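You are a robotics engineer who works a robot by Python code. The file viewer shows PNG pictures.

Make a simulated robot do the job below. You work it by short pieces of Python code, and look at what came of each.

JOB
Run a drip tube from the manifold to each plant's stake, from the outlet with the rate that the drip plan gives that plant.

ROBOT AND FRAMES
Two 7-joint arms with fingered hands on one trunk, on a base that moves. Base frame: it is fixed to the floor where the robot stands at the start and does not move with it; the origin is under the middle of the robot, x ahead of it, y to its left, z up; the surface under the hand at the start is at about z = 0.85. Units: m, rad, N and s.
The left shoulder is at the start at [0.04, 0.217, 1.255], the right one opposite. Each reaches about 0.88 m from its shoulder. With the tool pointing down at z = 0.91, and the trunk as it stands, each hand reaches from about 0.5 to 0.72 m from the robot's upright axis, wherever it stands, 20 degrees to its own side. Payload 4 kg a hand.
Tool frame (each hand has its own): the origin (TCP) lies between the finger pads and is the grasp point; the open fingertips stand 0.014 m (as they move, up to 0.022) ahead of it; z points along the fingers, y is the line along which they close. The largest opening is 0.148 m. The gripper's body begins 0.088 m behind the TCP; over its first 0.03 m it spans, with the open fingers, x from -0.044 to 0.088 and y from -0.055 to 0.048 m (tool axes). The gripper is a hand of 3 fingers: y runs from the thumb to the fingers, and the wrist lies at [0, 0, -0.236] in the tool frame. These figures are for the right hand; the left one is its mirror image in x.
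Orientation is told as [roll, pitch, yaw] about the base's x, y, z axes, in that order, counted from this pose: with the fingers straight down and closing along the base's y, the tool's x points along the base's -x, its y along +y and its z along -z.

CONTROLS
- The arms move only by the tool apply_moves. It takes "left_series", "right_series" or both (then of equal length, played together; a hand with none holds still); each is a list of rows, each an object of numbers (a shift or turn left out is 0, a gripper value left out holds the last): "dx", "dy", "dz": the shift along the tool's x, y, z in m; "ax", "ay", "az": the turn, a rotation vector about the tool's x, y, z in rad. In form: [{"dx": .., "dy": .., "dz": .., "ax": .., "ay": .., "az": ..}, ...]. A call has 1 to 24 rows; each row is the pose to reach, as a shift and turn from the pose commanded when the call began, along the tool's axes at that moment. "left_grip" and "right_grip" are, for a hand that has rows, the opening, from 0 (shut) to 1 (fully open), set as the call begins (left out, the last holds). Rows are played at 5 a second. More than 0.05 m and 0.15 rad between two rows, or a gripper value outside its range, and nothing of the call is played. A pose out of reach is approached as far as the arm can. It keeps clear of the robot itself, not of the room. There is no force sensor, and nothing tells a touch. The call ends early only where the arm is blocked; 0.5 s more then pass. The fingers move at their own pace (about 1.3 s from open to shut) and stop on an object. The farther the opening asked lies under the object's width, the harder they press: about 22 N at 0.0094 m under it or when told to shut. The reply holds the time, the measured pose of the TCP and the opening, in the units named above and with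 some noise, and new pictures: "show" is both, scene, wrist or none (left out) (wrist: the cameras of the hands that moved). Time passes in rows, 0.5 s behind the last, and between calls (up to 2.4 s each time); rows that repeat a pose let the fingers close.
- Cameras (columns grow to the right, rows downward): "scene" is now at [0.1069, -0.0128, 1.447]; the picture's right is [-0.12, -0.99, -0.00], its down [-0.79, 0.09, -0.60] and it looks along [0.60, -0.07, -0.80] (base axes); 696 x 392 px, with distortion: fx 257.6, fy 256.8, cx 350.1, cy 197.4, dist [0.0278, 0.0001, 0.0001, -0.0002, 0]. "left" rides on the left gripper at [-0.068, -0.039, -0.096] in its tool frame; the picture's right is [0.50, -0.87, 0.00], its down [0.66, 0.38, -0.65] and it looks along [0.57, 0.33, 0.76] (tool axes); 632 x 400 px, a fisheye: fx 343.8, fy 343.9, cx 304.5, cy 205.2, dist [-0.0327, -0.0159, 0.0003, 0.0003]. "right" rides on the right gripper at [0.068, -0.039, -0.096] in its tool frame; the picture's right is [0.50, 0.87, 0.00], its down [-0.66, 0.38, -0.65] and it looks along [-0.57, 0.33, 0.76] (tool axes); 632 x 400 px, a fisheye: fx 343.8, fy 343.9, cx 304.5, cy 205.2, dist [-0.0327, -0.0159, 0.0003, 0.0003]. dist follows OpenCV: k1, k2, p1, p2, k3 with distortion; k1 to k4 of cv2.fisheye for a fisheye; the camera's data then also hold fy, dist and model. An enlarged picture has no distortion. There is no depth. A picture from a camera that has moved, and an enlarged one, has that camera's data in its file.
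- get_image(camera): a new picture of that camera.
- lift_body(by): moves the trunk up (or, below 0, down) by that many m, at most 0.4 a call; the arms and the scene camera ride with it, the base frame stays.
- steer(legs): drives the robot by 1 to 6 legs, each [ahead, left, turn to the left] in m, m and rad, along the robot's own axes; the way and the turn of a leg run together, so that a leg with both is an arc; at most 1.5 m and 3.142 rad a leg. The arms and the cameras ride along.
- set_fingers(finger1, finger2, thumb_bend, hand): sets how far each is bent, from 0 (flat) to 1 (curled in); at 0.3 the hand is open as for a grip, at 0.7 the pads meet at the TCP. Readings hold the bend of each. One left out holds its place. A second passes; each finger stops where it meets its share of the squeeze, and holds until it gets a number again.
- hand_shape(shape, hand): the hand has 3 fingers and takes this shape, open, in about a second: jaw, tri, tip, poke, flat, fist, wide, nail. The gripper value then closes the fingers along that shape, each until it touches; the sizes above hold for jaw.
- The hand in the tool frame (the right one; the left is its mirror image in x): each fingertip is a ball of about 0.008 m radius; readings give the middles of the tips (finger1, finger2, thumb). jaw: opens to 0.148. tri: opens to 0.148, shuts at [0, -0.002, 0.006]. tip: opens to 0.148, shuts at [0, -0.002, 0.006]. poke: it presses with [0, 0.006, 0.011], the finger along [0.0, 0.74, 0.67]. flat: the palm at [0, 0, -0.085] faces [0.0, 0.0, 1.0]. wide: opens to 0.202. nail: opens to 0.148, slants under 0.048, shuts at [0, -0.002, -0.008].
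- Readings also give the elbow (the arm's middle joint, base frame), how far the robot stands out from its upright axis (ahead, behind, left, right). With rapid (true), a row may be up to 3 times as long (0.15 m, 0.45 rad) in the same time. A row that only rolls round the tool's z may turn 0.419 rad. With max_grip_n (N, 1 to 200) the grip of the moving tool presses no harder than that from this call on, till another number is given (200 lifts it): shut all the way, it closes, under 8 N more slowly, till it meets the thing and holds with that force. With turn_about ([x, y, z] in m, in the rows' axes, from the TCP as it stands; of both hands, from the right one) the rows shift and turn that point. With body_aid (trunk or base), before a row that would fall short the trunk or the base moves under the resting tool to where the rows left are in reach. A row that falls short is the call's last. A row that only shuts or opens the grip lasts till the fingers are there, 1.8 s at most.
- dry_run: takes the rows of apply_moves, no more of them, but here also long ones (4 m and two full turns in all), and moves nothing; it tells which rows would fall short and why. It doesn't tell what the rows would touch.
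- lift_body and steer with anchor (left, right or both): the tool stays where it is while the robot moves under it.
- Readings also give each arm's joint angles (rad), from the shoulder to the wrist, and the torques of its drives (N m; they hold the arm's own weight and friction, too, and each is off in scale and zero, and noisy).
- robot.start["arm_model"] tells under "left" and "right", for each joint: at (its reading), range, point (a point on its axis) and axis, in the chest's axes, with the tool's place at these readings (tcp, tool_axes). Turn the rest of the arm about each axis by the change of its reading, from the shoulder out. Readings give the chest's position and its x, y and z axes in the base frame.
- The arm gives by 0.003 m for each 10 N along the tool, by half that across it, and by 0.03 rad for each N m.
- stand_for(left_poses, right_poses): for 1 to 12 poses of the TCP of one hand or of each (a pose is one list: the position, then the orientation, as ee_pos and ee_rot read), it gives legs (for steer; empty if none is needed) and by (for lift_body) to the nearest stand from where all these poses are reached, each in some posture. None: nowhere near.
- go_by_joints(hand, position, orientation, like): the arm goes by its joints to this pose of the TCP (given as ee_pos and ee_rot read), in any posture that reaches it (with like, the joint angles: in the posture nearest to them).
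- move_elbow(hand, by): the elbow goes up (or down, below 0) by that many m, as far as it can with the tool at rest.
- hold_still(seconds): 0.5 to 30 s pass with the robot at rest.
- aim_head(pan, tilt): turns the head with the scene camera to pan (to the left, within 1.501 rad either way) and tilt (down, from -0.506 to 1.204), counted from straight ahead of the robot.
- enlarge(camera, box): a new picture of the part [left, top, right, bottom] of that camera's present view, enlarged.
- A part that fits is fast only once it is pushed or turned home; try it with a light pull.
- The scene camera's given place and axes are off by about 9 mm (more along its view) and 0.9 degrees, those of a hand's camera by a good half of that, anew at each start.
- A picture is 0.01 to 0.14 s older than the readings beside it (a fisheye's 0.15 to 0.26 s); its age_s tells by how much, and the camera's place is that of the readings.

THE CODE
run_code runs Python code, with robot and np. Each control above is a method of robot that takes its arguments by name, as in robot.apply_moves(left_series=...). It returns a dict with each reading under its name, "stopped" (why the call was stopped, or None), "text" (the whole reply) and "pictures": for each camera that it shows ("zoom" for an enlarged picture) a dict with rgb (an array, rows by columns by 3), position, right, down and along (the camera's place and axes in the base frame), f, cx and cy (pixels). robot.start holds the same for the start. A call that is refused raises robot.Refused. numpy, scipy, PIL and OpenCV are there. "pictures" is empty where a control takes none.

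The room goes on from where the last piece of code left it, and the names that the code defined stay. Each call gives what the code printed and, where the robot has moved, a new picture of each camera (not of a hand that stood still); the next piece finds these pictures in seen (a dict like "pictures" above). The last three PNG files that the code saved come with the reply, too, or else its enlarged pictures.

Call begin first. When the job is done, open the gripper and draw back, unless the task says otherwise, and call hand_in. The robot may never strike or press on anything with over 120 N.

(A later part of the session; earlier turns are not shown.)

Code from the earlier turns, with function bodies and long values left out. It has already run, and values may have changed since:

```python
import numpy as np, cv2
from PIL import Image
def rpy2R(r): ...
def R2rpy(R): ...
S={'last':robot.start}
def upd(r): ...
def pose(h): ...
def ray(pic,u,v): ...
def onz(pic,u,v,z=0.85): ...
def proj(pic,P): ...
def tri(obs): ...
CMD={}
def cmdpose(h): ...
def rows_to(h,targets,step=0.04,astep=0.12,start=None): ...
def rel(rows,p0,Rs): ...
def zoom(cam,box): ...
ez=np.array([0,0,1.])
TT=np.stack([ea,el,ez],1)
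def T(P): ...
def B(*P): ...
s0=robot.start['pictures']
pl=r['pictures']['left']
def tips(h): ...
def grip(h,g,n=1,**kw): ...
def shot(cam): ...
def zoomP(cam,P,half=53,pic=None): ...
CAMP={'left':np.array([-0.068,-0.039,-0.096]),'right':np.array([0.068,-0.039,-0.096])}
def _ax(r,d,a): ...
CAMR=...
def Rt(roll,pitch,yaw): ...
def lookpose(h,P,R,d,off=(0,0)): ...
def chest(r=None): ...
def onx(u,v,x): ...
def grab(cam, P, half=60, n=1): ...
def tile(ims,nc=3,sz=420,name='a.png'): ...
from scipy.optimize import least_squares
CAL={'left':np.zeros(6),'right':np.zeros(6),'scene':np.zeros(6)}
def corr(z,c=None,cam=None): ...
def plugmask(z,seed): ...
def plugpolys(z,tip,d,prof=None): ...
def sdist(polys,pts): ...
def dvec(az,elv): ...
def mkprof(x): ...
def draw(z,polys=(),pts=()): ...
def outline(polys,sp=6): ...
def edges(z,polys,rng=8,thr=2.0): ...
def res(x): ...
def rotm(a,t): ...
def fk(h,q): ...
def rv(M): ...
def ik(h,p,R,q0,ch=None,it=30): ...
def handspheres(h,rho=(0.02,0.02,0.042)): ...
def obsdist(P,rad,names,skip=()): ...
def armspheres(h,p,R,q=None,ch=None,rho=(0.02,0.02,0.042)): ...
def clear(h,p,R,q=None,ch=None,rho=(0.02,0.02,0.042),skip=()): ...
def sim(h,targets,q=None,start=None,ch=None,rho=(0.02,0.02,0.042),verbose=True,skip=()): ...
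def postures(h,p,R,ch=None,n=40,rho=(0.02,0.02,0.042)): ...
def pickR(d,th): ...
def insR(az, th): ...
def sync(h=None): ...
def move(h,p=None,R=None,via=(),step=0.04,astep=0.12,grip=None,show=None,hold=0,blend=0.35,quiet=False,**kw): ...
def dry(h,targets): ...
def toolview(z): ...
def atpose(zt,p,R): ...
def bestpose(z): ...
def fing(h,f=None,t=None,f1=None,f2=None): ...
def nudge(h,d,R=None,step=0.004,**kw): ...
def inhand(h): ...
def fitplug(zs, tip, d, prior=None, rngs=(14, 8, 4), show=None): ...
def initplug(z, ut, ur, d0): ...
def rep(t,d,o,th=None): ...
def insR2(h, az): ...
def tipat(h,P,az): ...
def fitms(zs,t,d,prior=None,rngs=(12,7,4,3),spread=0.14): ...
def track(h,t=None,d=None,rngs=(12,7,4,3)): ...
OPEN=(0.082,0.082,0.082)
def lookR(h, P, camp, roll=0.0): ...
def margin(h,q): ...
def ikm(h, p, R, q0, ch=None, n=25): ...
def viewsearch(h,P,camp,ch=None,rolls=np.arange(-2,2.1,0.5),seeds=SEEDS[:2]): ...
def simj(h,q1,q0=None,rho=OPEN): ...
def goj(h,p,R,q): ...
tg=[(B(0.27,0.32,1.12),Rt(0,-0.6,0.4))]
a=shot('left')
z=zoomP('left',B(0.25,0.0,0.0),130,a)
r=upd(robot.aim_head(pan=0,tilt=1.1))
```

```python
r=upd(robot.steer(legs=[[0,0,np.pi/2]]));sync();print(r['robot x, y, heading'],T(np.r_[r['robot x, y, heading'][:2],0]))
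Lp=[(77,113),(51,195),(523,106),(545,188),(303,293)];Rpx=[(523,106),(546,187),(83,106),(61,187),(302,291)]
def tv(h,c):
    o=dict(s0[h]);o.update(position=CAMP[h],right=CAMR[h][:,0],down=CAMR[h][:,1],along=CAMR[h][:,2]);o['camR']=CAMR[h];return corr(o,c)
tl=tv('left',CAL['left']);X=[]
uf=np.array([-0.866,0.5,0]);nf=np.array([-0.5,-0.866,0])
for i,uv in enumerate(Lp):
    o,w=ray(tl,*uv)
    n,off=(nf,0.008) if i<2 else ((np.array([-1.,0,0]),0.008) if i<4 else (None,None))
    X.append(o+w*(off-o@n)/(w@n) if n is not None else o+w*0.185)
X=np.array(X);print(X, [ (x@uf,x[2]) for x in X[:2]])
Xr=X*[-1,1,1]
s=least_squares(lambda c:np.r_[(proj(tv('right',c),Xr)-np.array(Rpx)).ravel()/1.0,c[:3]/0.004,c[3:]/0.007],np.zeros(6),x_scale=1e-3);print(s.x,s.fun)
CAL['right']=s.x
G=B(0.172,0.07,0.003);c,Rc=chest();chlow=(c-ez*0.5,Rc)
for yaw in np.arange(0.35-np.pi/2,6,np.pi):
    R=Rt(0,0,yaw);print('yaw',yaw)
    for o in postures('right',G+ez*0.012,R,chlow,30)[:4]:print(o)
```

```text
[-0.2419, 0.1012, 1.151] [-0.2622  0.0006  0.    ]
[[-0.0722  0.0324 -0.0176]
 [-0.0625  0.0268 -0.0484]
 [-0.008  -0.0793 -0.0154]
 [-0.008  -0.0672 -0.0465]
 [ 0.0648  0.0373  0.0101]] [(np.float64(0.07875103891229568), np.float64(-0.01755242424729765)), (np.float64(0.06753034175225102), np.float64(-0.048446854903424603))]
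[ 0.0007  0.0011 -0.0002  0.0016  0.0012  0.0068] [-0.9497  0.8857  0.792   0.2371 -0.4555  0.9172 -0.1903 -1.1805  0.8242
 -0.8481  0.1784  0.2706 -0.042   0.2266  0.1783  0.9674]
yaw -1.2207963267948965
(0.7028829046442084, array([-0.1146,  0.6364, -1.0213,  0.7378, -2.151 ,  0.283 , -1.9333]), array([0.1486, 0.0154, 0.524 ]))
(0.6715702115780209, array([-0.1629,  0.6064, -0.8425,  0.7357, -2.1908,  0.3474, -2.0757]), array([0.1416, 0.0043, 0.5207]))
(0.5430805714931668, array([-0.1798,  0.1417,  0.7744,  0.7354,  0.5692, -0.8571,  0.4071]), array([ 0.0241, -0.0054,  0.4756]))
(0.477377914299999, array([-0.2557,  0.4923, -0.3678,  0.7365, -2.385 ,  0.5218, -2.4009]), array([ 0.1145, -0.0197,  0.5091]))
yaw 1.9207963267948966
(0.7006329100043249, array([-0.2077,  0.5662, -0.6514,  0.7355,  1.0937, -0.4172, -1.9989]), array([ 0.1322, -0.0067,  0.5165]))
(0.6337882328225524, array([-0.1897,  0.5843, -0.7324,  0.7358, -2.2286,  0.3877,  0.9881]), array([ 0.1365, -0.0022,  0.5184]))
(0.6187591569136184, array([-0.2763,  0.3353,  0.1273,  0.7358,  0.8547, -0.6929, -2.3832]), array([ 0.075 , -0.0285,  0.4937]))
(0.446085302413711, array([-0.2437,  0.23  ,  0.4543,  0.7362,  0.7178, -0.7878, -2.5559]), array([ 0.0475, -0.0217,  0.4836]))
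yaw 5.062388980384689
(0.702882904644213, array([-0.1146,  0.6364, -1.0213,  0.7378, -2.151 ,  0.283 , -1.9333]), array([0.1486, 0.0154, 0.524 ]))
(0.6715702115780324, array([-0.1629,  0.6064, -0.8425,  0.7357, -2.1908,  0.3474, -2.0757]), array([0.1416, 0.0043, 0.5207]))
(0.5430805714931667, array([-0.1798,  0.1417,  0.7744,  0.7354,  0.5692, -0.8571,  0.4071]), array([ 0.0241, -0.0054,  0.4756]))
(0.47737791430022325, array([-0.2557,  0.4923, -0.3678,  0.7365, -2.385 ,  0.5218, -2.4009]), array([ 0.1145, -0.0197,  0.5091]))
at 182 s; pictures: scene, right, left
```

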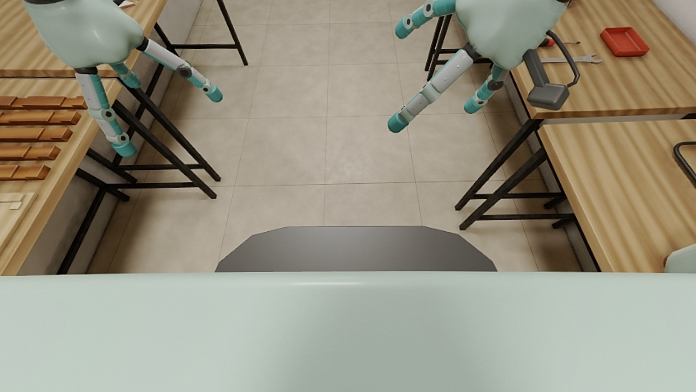

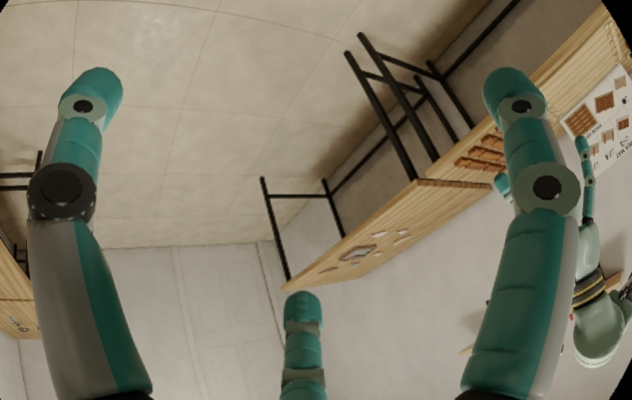

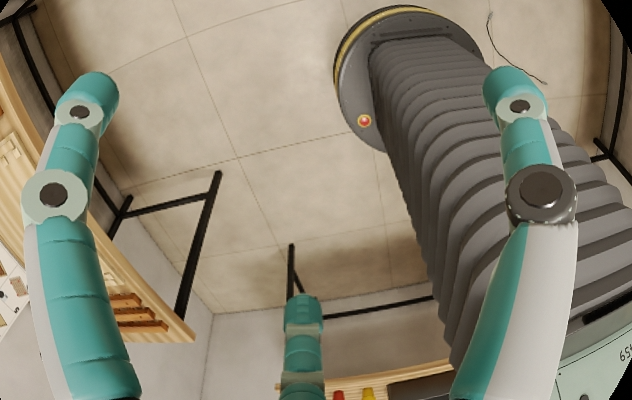

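```python
CAL['right']=np.array([0.0005,0.001,0,0.001,0.001,0.002])
Rg=Rt(0,0,1.92)
print(T(CMD['right'][0]),S['last']['right_joint angles'])
tg=[(B(0.0,0.45,1.0),Rg),(B(0.10,0.33,0.8),Rg),(B(0.15,0.12,0.62),Rg)]
q,ok=sim('right',tg,rho=OPEN)
dry('right',tg)
```

```text
[-0.157   0.3816  1.2481] [1.447, 0.698, -0.852, 2.36, -2.149, 2.068, 2.583]
[0.   0.45 1.  ] q [ 1.23  0.88 -1.42  1.92 -2.4   1.86  1.63] err 0.0 [(0.251, 'fernleaf', 'upper'), (0.302, 'fernstake', 'upper'), (0.309, 'table', 'tip')]
[0.1  0.33 0.8 ] q [ 0.69  1.09 -1.45  1.85 -2.53  1.26  1.75] err 0.0 [(0.174, 'fernleaf', 'upper'), (0.175, 'table', 'tip'), (0.212, 'fernstake', 'upper')]
[0.15 0.12 0.62] q [ 0.05  0.99 -1.36  1.46 -2.84  0.61  2.1 ] err 0.0 [(0.129, 'table', 'cam2'), (0.171, 'fernleaf', 'upper'), (0.176, 'signB', 'upper')]
every row is in reach
right fingertips at the last pose, as now bent (base frame): [[0.141, -0.016, 0.616], [0.147, 0.126, 0.616], [0.267, 0.049, 0.616]]
at 182 s; pictures: scene
```

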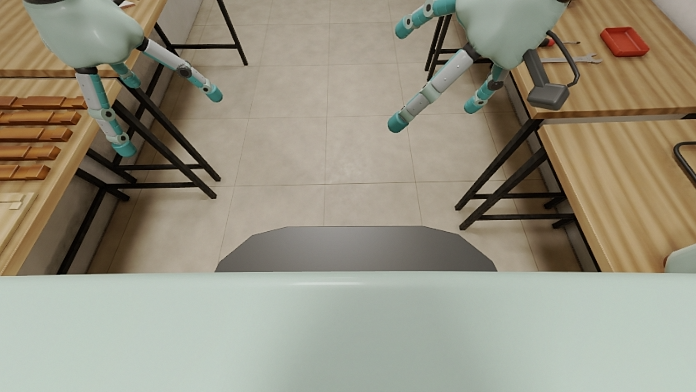

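```python
move('right',*tg[-1],via=tg[:-1])
print(T(S['last']['right_elbow']),T(S['last']['left_elbow']),S['last']['stands out'])
r=upd(robot.lift_body(by=-0.3));sync();print(T(r['right_elbow']),r['right_ee_pos'])
r=upd(robot.lift_body(by=-0.17));sync();print(T(r['right_elbow']),T(r['right_ee_pos']),r['trunk travel left (down, up)'])
a=shot('right');Image.fromarray(a['rgb']).resize((1264,800),Image.BICUBIC).save('a.png')
```

```text
right at T [0.1502 0.1212 0.6228] err [0.0002 0.0012 0.0028] aerr 0.006 q [ 0.04  1.01 -1.35  1.49 -2.85  0.63  2.1 ]
[0.2511 0.0494 1.1116] [-0.7779  0.2383  1.4111] [0.504, 0.276, 0.592, 0.58]
[0.2452 0.0465 0.8131] [0.1841, 0.0533, 0.3238]
[0.2471 0.0475 0.6424] [0.1508 0.1201 0.153 ] [-0.031, 0.475]
at 195 s; pictures: scene, right, left, a.png
```

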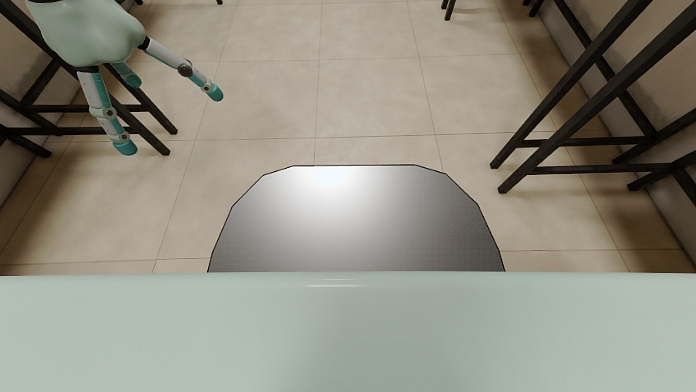

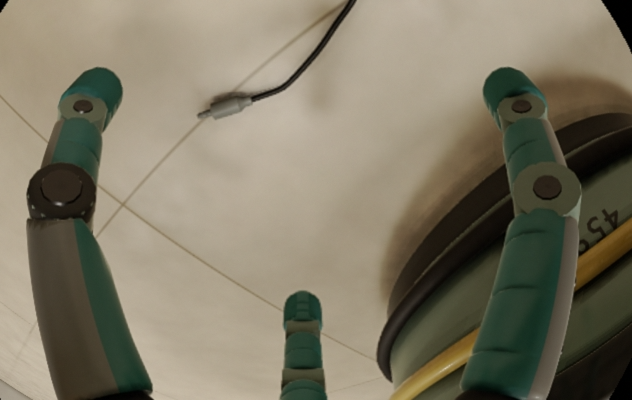

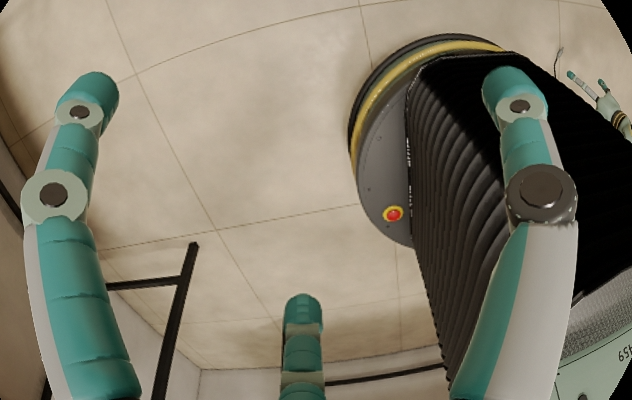

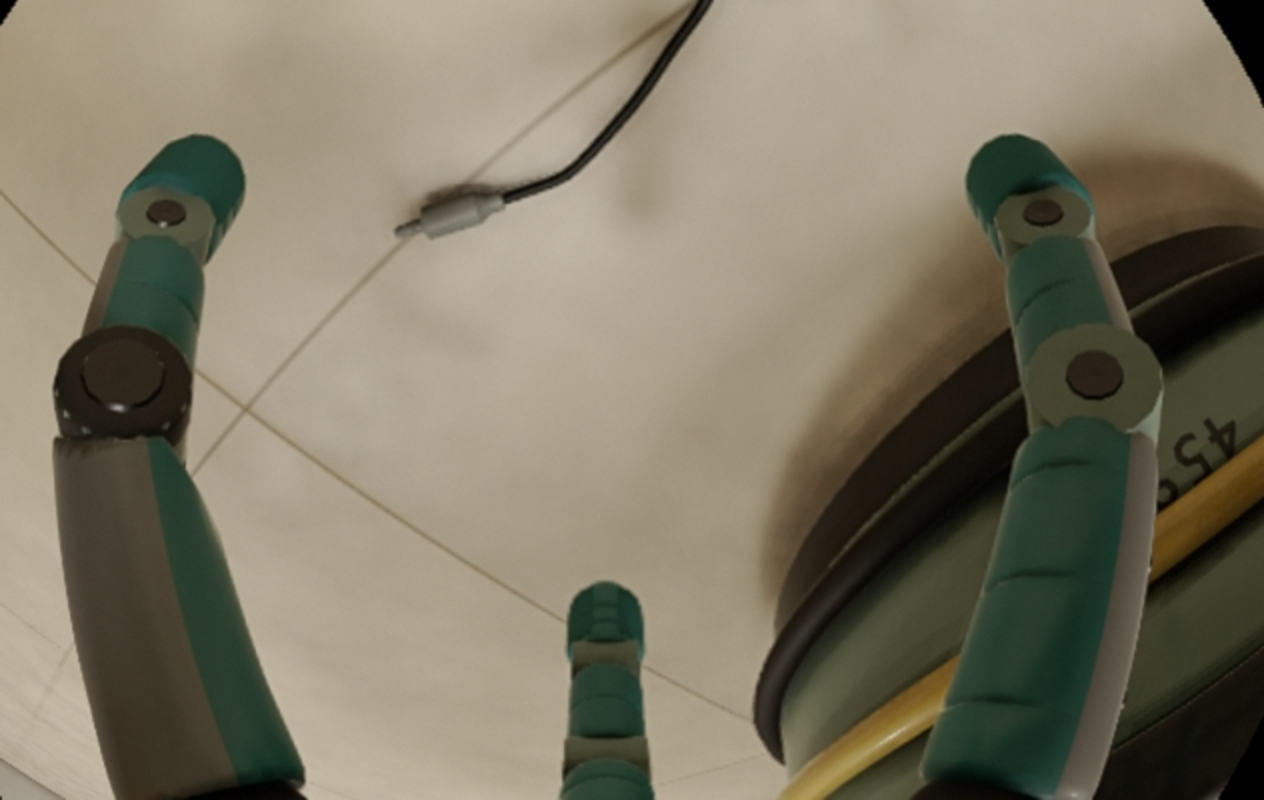

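```python
def cal(h):
    p=shot(h);p['cam']=h;p['camR']=_ax(p['right'],p['down'],p['along']);p['camp']=np.array(p['position'])
    return atpose(toolview(p),*bestpose(p)) if h!='scene' else p
a=cal('right')
pts=np.array([onz(a,u/2,v/2,0.003) for u,v in [(503,198),(565,177),(610,133),(650,85),(703,5)]]);print(pts@TT)
G=B(0.187,0.042,0.003)
Rg=Rt(0,0,2.05)
r=upd(robot.lift_body(by=-0.028));sync()
sim('right',[(G+ez*0.07,Rg),(G+ez*0.01,Rg)])
move('right',G+ez*0.07,Rg,grip=0.35)
a=cal('right');Image.fromarray(a['rgb']).resize((1264,800),Image.BICUBIC).save('a.png')
```

```text
[[0.1557 0.1671 0.003 ]
 [0.1461 0.1432 0.003 ]
 [0.1487 0.1186 0.003 ]
 [0.154  0.0953 0.003 ]
 [0.1665 0.0612 0.003 ]]
[0.187 0.042 0.073] q [-0.11  0.89 -1.31  1.14 -2.84  0.3   2.04] err 0.0 [(0.161, 'table', 'upper'), (0.185, 'fernpot', 'upper'), (0.196, 'fernstake', 'upper')]
[0.187 0.042 0.013] q [ 0.06  0.64 -1.7   0.62 -2.49 -0.04  2.11] err 0.0 [(0.221, 'table', 'upper'), (0.227, 'fernpot', 'j2'), (0.237, 'fernstake', 'j2')]
right at T [0.1891 0.0432 0.0721] err [ 0.0021  0.0012 -0.0009] aerr 0.007 q [-0.19  0.88 -1.17  1.16 -2.8   0.34  1.89]
at 198 s; pictures: scene, right, left, a.png
```

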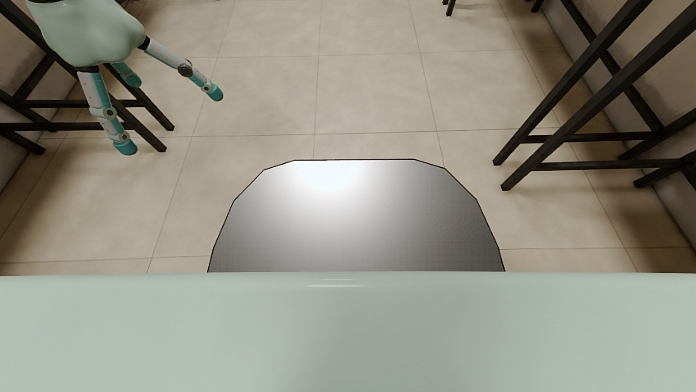

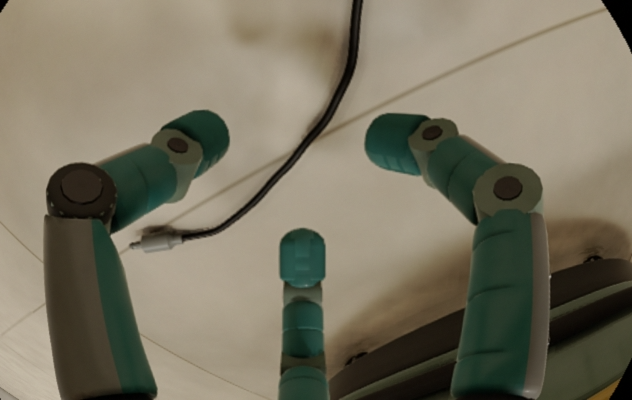

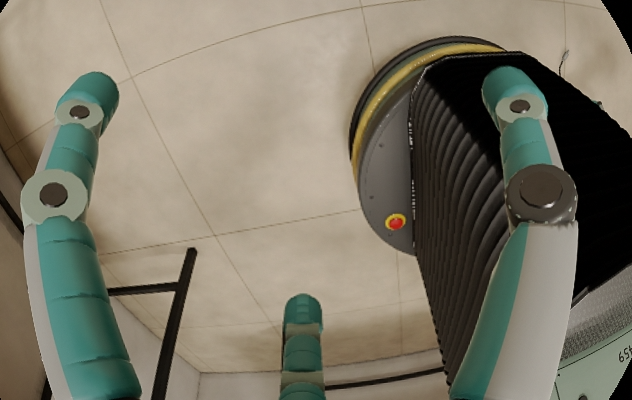

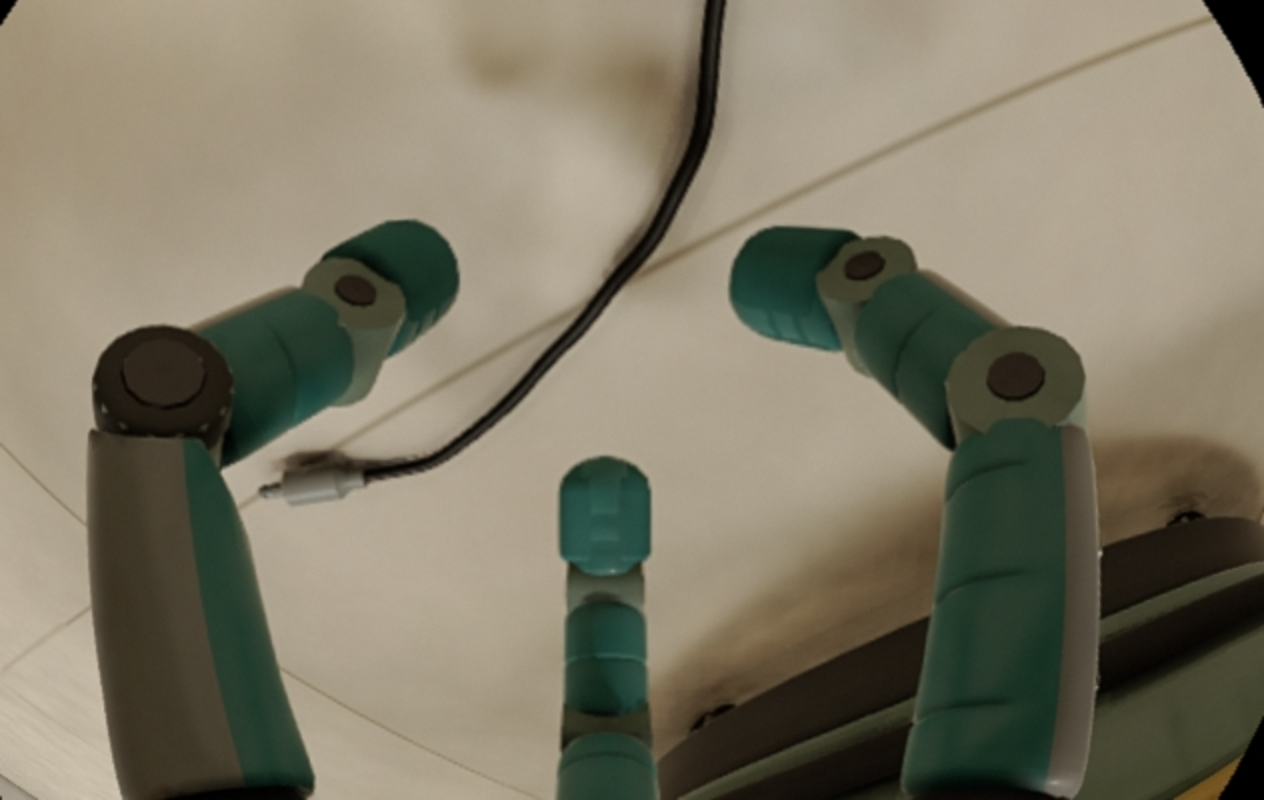

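```python
pts=np.array([onz(a,u/2,v/2,0.003) for u,v in [(365,478),(435,461),(515,397),(580,325),(650,243),(697,150),(708,90),(715,5)]]);print(pts@TT)
print(np.cumsum(np.linalg.norm(np.diff(pts,axis=0),axis=1)))
G=(pts[4]+pts[5])/2;dd=pts[5]-pts[3];yaw=np.arctan2(-T(dd)[1],-T(dd)[0]);print(T(G),yaw)
Rg=Rt(0,0,yaw)
G0=G.copy();G0[2]=0.0
move('right',G0+ez*0.035,Rg,step=0.015)
z1_=inhand('right')
r=move('right',G0+ez*0.017,Rg,step=0.006);print(r['right_joint torques'])
z2_=inhand('right')
tile([z1_['rgb'],z2_['rgb']],2,500)
```

```text
[[ 0.1525  0.1718  0.003 ]
 [ 0.1448  0.142   0.003 ]
 [ 0.1525  0.0999  0.003 ]
 [ 0.1639  0.0672  0.003 ]
 [ 0.176   0.0363  0.003 ]
 [ 0.193   0.0122  0.003 ]
 [ 0.2058  0.0017  0.003 ]
 [ 0.2243 -0.0109  0.003 ]]
[0.0308 0.0735 0.1082 0.1414 0.1709 0.1874 0.2098]
[0.1845 0.0243 0.003 ] 2.057672885705944
right at T [0.185  0.0248 0.0364] err [0.0004 0.0005 0.0014] aerr 0.005 q [-0.18  0.75 -1.16  0.9  -2.59  0.2   1.69]
right at T [0.1842 0.025  0.016 ] err [-0.0003  0.0008 -0.001 ] aerr 0.005 q [-0.08  0.68 -1.38  0.72 -2.38  0.07  1.69]
[0.61, 9.68, -0.06, -0.39, -0.18, 0.07, 0.18]
at 201 s; pictures: scene, right, a.png
```

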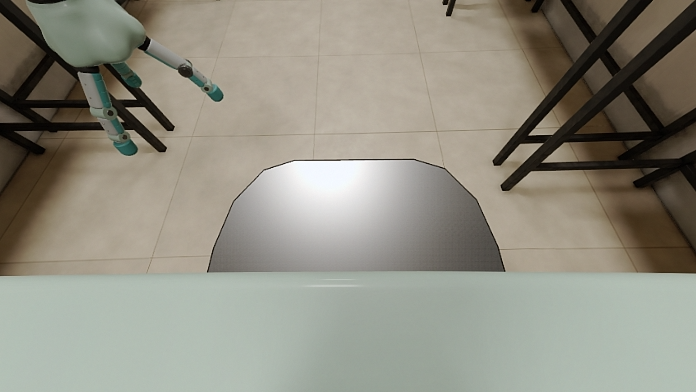

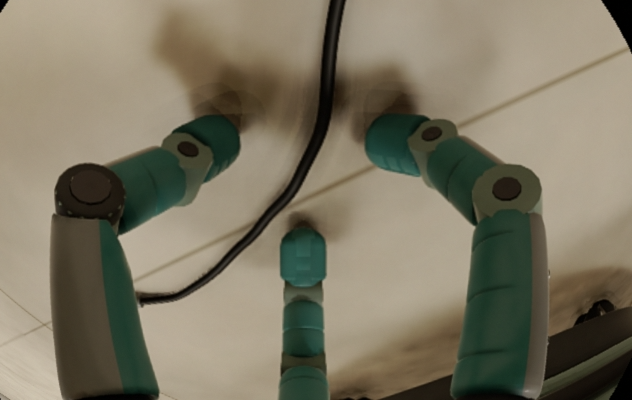

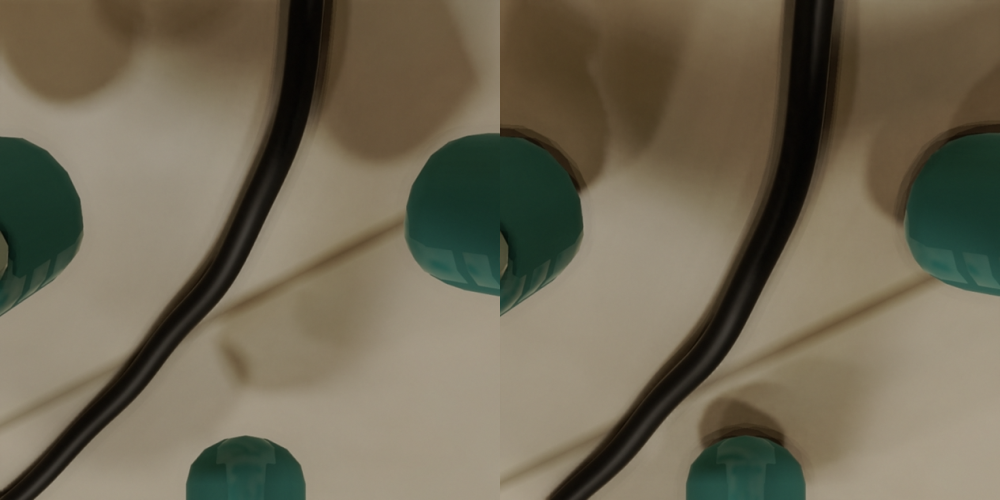

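```python
r=nudge('right',-ez*0.0035,step=0.002);print(r['right_joint torques'])
r=grip('right',0,n=6);tips('right');print(r['right_joint torques'])
za=inhand('right')
r=nudge('right',ez*0.05,step=0.008);tips('right')
zb=inhand('right')
tile([za['rgb'],zb['rgb']],2,500)
```

```text
right at T [0.1853 0.0265 0.0151] err [0.0009 0.002  0.0019] aerr 0.002 q [-0.05  0.67 -1.45  0.69 -2.33  0.04  1.71]
[0.95, 9.66, 0.09, -1.22, -0.15, 0.22, 0.11]
right jaw 0.0002 [0.62, 0.63, 0.7] [[0.0181, 0.0108, 0.0104], [-0.0148, 0.0091, 0.0102], [0.0002, -0.0034, 0.0069]]
[4.34, 10.22, 2.09, -2.71, -0.28, 0.02, 0.1]
right at T [0.1848 0.0267 0.0626] err [ 0.0004  0.0022 -0.0006] aerr 0.001 q [-0.29  0.82 -1.    1.1  -2.7   0.33  1.66]
right jaw 0.0002 [0.7, 0.7, 0.7] [[0.0053, 0.0029, 0.0071], [-0.0045, 0.0058, 0.0073], [-0.0002, -0.0022, 0.0037]]
at 209 s; pictures: scene, right, a.png
```

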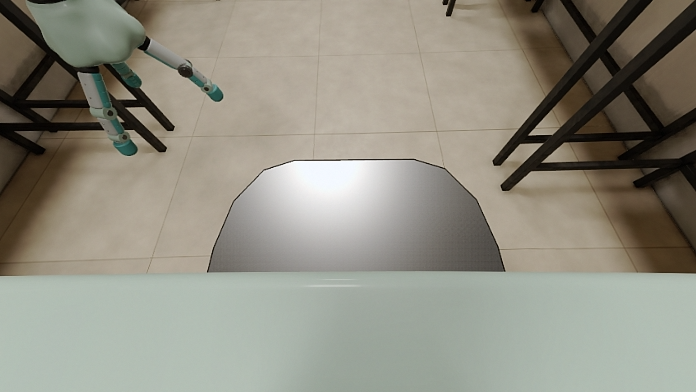

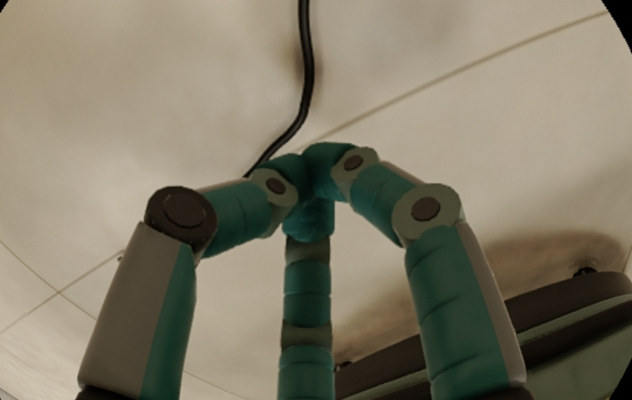

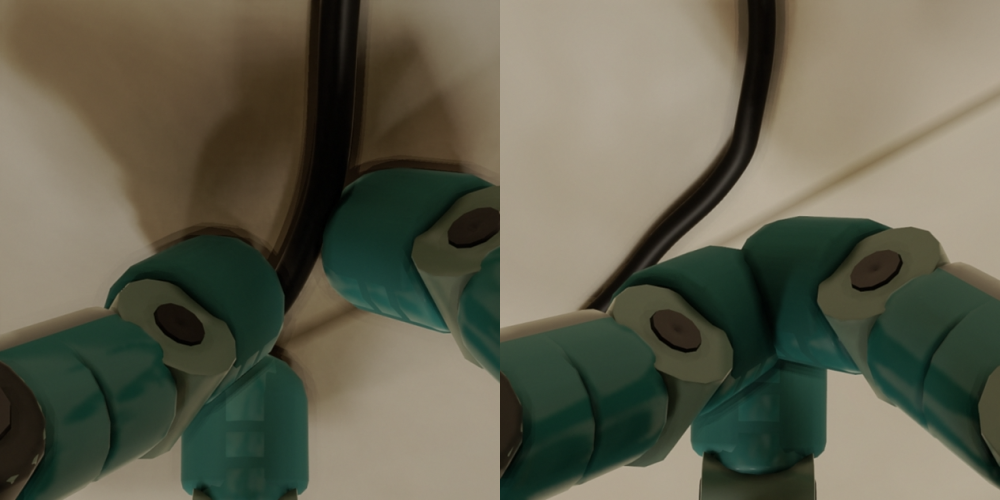

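```python
upd(robot.hand_shape(shape='nail',hand='right'))
r=grip('right',0.2,n=6);tips('right')
nudge('right',-ez*0.035,step=0.01)
a=cal('right');Image.fromarray(a['rgb']).resize((1264,800),Image.BICUBIC).save('a.png')
```

```text
right nail 0.03 [0.67, 0.67, 0.55] [[0.019, 0.0119, -0.0085], [-0.0188, 0.0124, -0.0077], [0.0002, -0.0227, -0.009]]
right at T [0.1852 0.0255 0.0268] err [ 0.0008  0.001  -0.0014] aerr 0.005 q [-0.15  0.72 -1.2   0.82 -2.44  0.15  1.58]
at 217 s; pictures: scene, right, a.png
```

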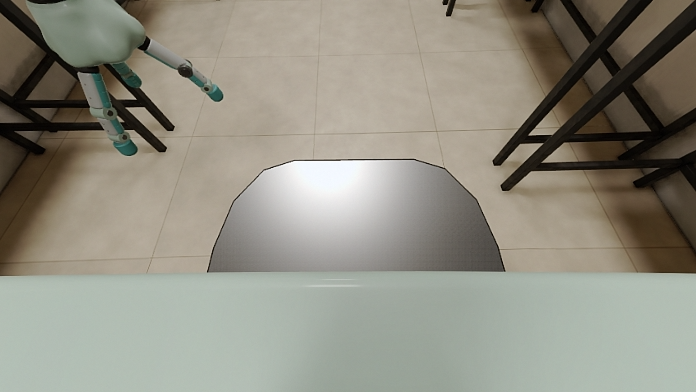

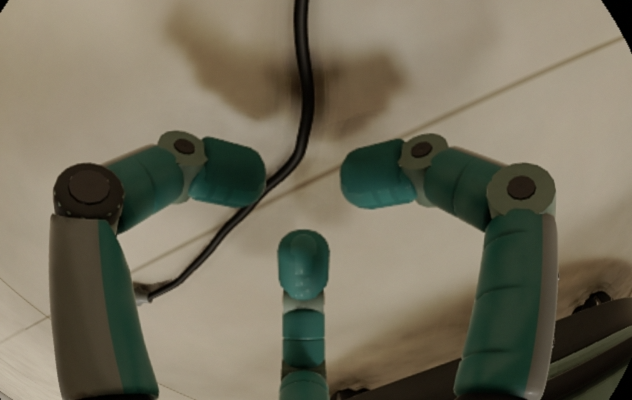

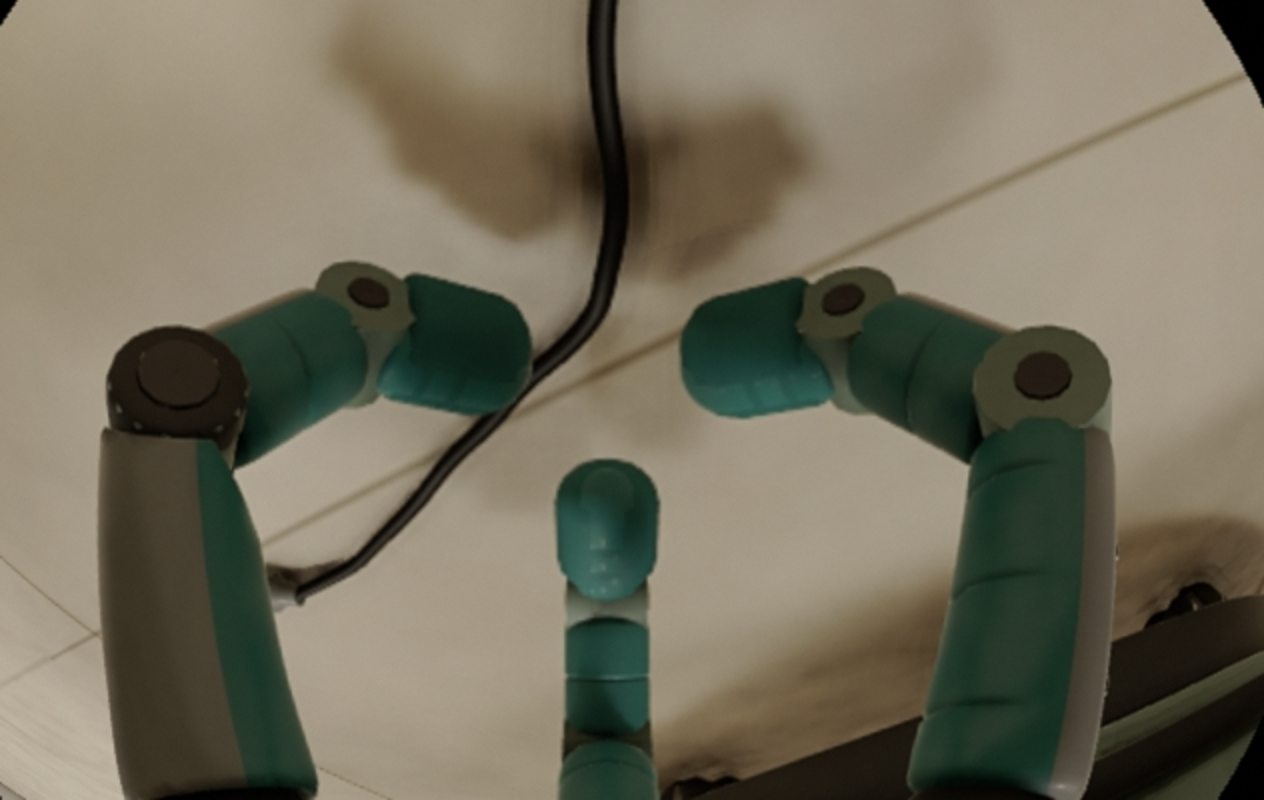

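```python
pts=np.array([onz(a,u/2,v/2,0.003) for u,v in [(440,480),(535,372),(592,322),(612,240),(612,160),(600,50)]]);print(pts@TT)
p0,R0_=CMD['right'];print((pts-p0)@R0_)
G=pts[3]*0.7+pts[4]*0.3;dd=pts[4]-pts[2];yaw=np.arctan2(-T(dd)[1],-T(dd)[0]);print(T(G),yaw)
Rg=Rt(0,0,yaw);G0=G.copy();G0[2]=0
r=move('right',G0+ez*0.008,Rg,step=0.008);print(r['right_joint torques'])
ims=[]
for i in range(4):
    r=nudge('right',-ez*0.002,step=0.002);print(r['right_joint torques'],r['right_fingertips']);ims.append(inhand('right')['rgb'])
tile(ims,4,380)
```

```text
[[ 0.164   0.0893  0.003 ]
 [ 0.1792  0.0468  0.003 ]
 [ 0.1836  0.0287  0.003 ]
 [ 0.1978  0.0149  0.003 ]
 [ 0.2121  0.0059  0.003 ]
 [ 0.2314 -0.0037  0.003 ]]
[[-0.0668 -0.0122  0.0251]
 [-0.0221 -0.0058  0.0251]
 [-0.0041 -0.0012  0.0251]
 [ 0.0148 -0.0073  0.0252]
 [ 0.0294 -0.0157  0.0252]
 [ 0.0469 -0.0282  0.0252]]
[0.2021 0.0122 0.003 ] 2.4670934546374106
right at T [0.2014 0.0121 0.0066] err [-0.0007 -0.0001 -0.0014] aerr 0.004 q [ 0.02  0.6  -1.82  0.48 -2.27 -0.19  1.66]
[0.57, 9.35, -0.87, -1.54, -0.27, 0.13, 0.16]
right at T [0.2007 0.0127 0.0061] err [-0.0011  0.0005  0.0006] aerr 0.003 q [ 0.02  0.58 -1.87  0.44 -2.27 -0.22  1.72]
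[0.67, 9.45, -0.61, -1.43, -0.26, 0.06, 0.21] [[0.019, 0.0119, -0.0085], [-0.0188, 0.0124, -0.0077], [0.0002, -0.0227, -0.009]]
right at T [0.2016 0.013  0.0027] err [-0.0003  0.0008 -0.0008] aerr 0.002 q [ 0.02  0.54 -1.94  0.35 -2.28 -0.27  1.83]
[0.97, 9.39, -0.51, -1.35, -0.29, 0.1, 0.19] [[0.019, 0.0119, -0.0085], [-0.0188, 0.0124, -0.0077], [0.0002, -0.0227, -0.009]]
right at T [0.2027 0.012  0.0023] err [ 0.0009 -0.0001  0.0008] aerr 0.002 q [ 0.02  0.51 -1.95  0.29 -2.36 -0.3   1.94]
[-0.38, 9.85, -0.23, -1.61, -0.28, 0.28, 0.11] [[0.019, 0.0119, -0.0085], [-0.0188, 0.0124, -0.0077], [0.0002, -0.0227, -0.009]]
right at T [0.2005 0.0127 0.0004] err [-0.0014  0.0006  0.0009] aerr 0.003 q [ 0.01  0.49 -1.97  0.26 -2.36 -0.32  1.98]
[0.53, 8.79, -0.21, -1.62, -0.24, 0.23, 0.11] [[0.019, 0.0119, -0.0085], [-0.0188, 0.0124, -0.0077], [0.0002, -0.0227, -0.009]]
at 221 s; pictures: scene, right, a.png
```

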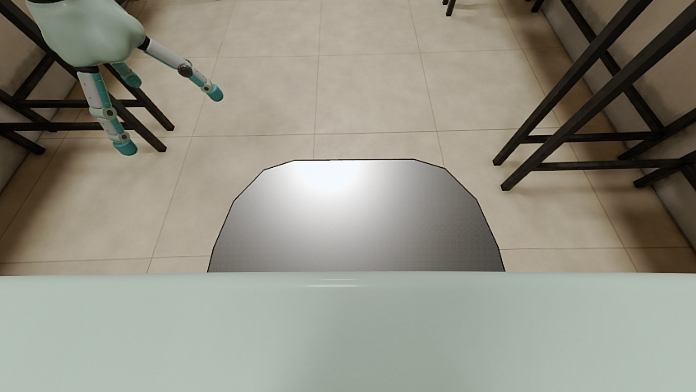

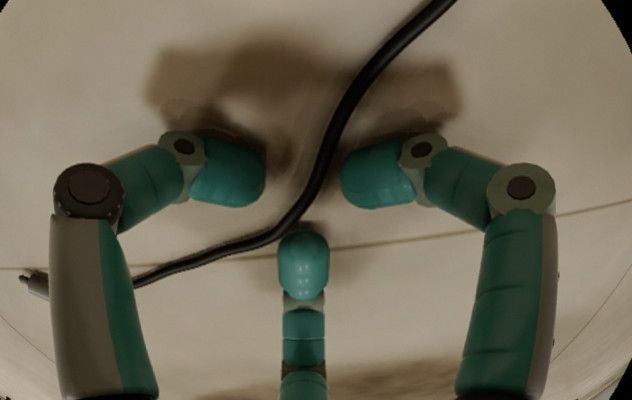

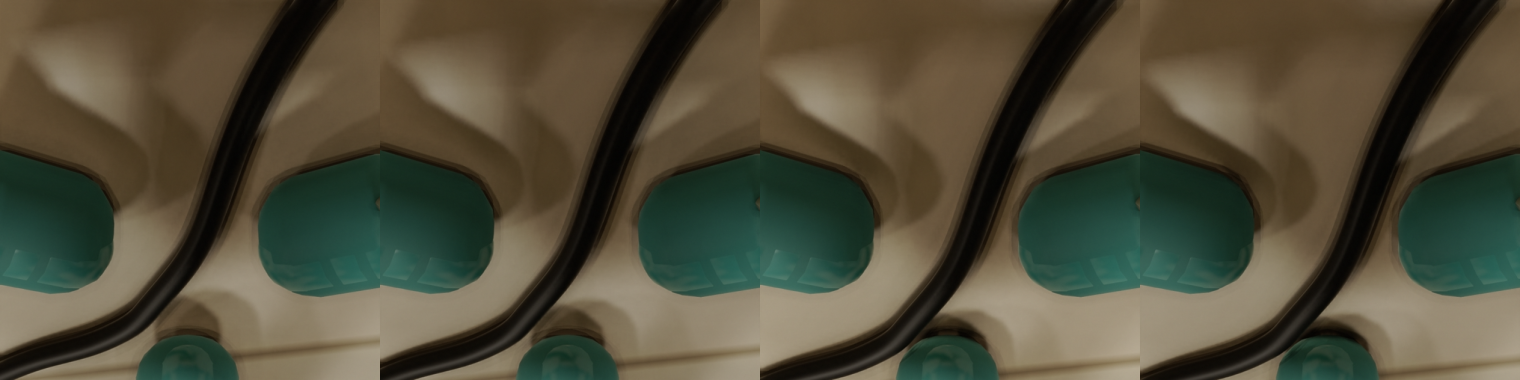

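```python
r=nudge('right',-ez*0.0015,step=0.002);print(r['right_joint torques'],r['right_fingertips'])
r=grip('right',0,n=8,max_grip_n=5);tips('right');print(r['right_joint torques'])
za=inhand('right')
r=nudge('right',ez*0.05,step=0.008);tips('right')
zb=inhand('right')
tile([za['rgb'],zb['rgb']],2,500)
```

```text
right at T [0.2005 0.0129 0.0004] err [-0.0013  0.0007  0.0024] aerr 0.002 q [ 0.01  0.49 -1.97  0.25 -2.36 -0.32  1.98]
[0.51, 8.84, -0.13, -1.28, -0.18, 0.17, 0.05] [[0.019, 0.0119, -0.0085], [-0.0188, 0.0124, -0.0077], [0.0002, -0.0227, -0.009]]
right nail 0.0001 [0.73, 0.73, 0.64] [[0.009, 0.0058, -0.0072], [-0.0088, 0.0047, -0.0067], [0.0001, -0.0091, -0.0072]]
[-0.13, 8.5, -0.64, -1.33, -0.22, 0.29, 0.11]
right at T [0.2019 0.0133 0.049 ] err [0.0001 0.0012 0.001 ] aerr 0.003 q [-0.26  0.79 -1.02  0.96 -2.43  0.22  1.03]
right nail 0.0001 [0.73, 0.73, 0.64] [[0.0083, 0.0053, -0.0065], [-0.0088, 0.0047, -0.0067], [0.0001, -0.0091, -0.0072]]
at 227 s; pictures: scene, right, a.png
```

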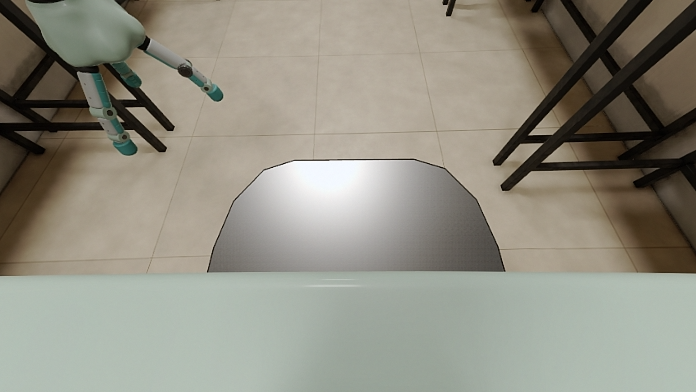

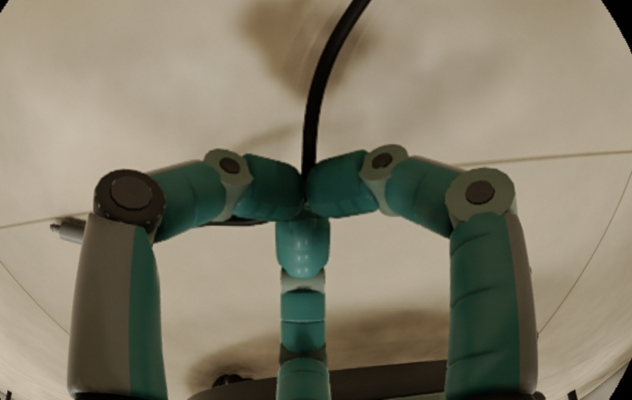

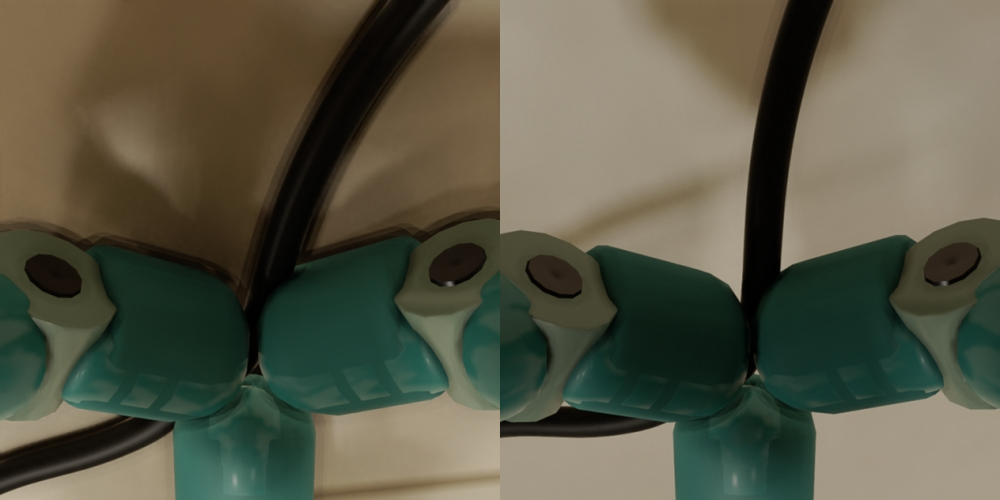

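```python
ims=[]
r=nudge('right',ez*0.10,step=0.012);tips('right');ims.append(inhand('right')['rgb'])
r=upd(robot.lift_body(by=0.12));sync();tips('right');ims.append(inhand('right')['rgb'])
upd(robot.hold_still(seconds=8));tips('right');ims.append(inhand('right')['rgb'])
tile(ims,3,450)
zl=grab('left',CMD['right'][0]-ez*0.1,80);Image.fromarray(zl['rgb']).save('b.png')
```

```text
right at T [0.2021 0.0145 0.1506] err [0.0003 0.0023 0.0026] aerr 0.004 q [-0.62  1.   -0.64  1.52 -2.8   0.52  1.21]
right nail 0.0001 [0.73, 0.73, 0.64] [[0.0083, 0.0053, -0.0065], [-0.0088, 0.0047, -0.0067], [0.0001, -0.0091, -0.0072]]
right nail 0.0001 [0.73, 0.73, 0.64] [[0.0093, 0.0057, -0.0059], [-0.0088, 0.0047, -0.0067], [-0.0001, -0.0082, -0.0074]]
right nail 0.0001 [0.73, 0.73, 0.64] [[0.0093, 0.0057, -0.0059], [-0.0088, 0.0047, -0.0067], [-0.0001, -0.0082, -0.0074]]
at 243 s; pictures: scene, right, left, a.png, b.png
```

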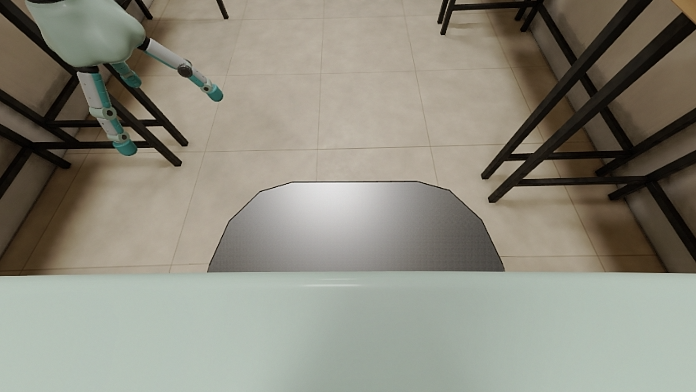

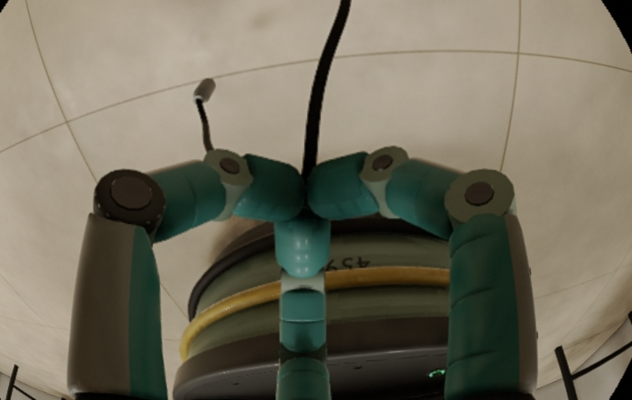

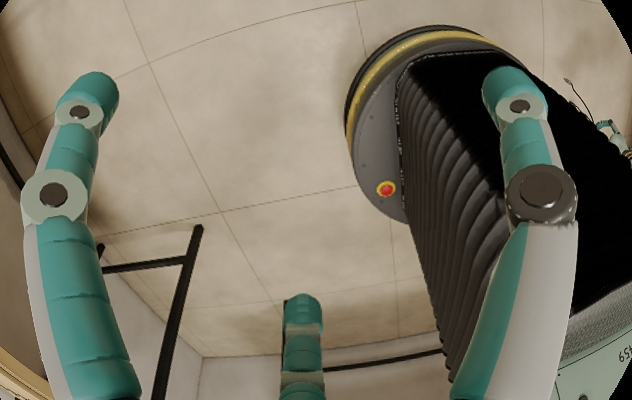

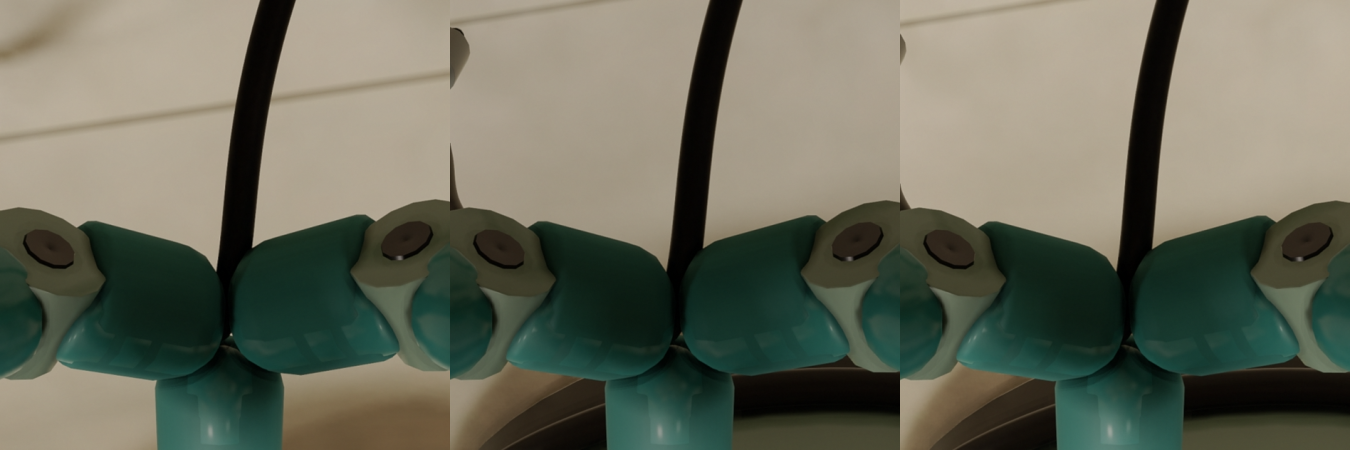

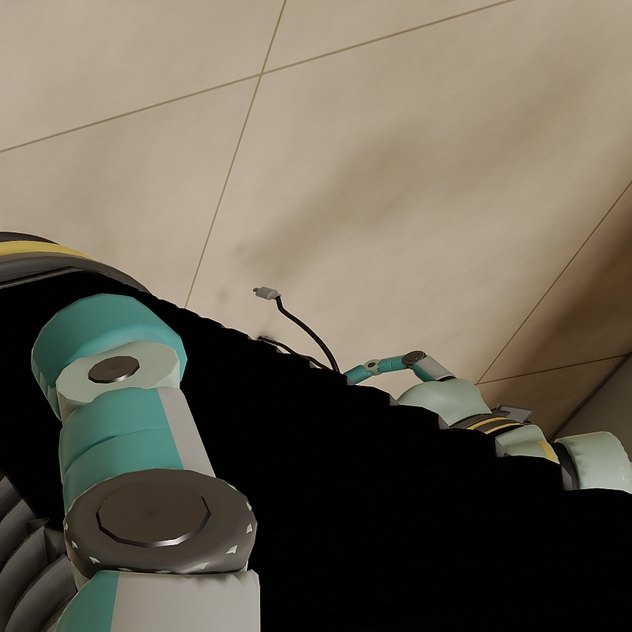

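```python
r=upd(robot.lift_body(by=0.375));sync();tips('right')
Rg=CMD['right'][1]
print(T(CMD['right'][0]),S['last']['right_joint angles'])
tg=[(B(0.10,0.33,0.85),Rg),(B(-0.05,0.46,1.10),Rg),(B(-0.15,0.50,1.27),Rg)]
q,ok=sim('right',tg)
if ok: move('right',*tg[-1],via=tg[:-1],step=0.025)
upd(robot.aim_head(pan=0,tilt=0.7))
```

```text
right nail 0.0001 [0.73, 0.73, 0.64] [[0.0093, 0.0057, -0.0059], [-0.0076, 0.0048, -0.0065], [-0.0001, -0.0082, -0.0074]]
[0.2025 0.0134 0.6434] [-0.639, 1.002, -0.621, 1.529, -2.801, 0.529, 1.197]
[0.1  0.33 0.85] q [ 0.28  1.05 -0.75  1.99 -2.73  1.73  0.86] err 0.0 [(0.061, 'table', 'cam2'), (0.138, 'signA', 'cam2'), (0.145, 'signB', 'upper')]
[-0.05  0.46  1.1 ] q [ 1.22  0.69 -1.04  1.92 -2.73  2.53  0.79] err 0.0 [(0.172, 'fernleaf', 'upper'), (0.195, 'fernstake', 'upper'), (0.207, 'table', 'cam')]
[-0.15  0.5   1.27] q [ 1.69  0.38 -1.16  1.54 -2.63  2.73  0.69] err 0.0 [(0.316, 'fernleaf', 'upper'), (0.362, 'fernstake', 'upper'), (0.378, 'fernpot', 'upper')]
right at T [-0.1524  0.4998  1.2706] err [-0.0024 -0.0002  0.0006] aerr 0.002 q [ 1.8   0.41 -1.33  1.57 -2.29  2.44  0.94]
at 260 s; pictures: scene, right, left
```

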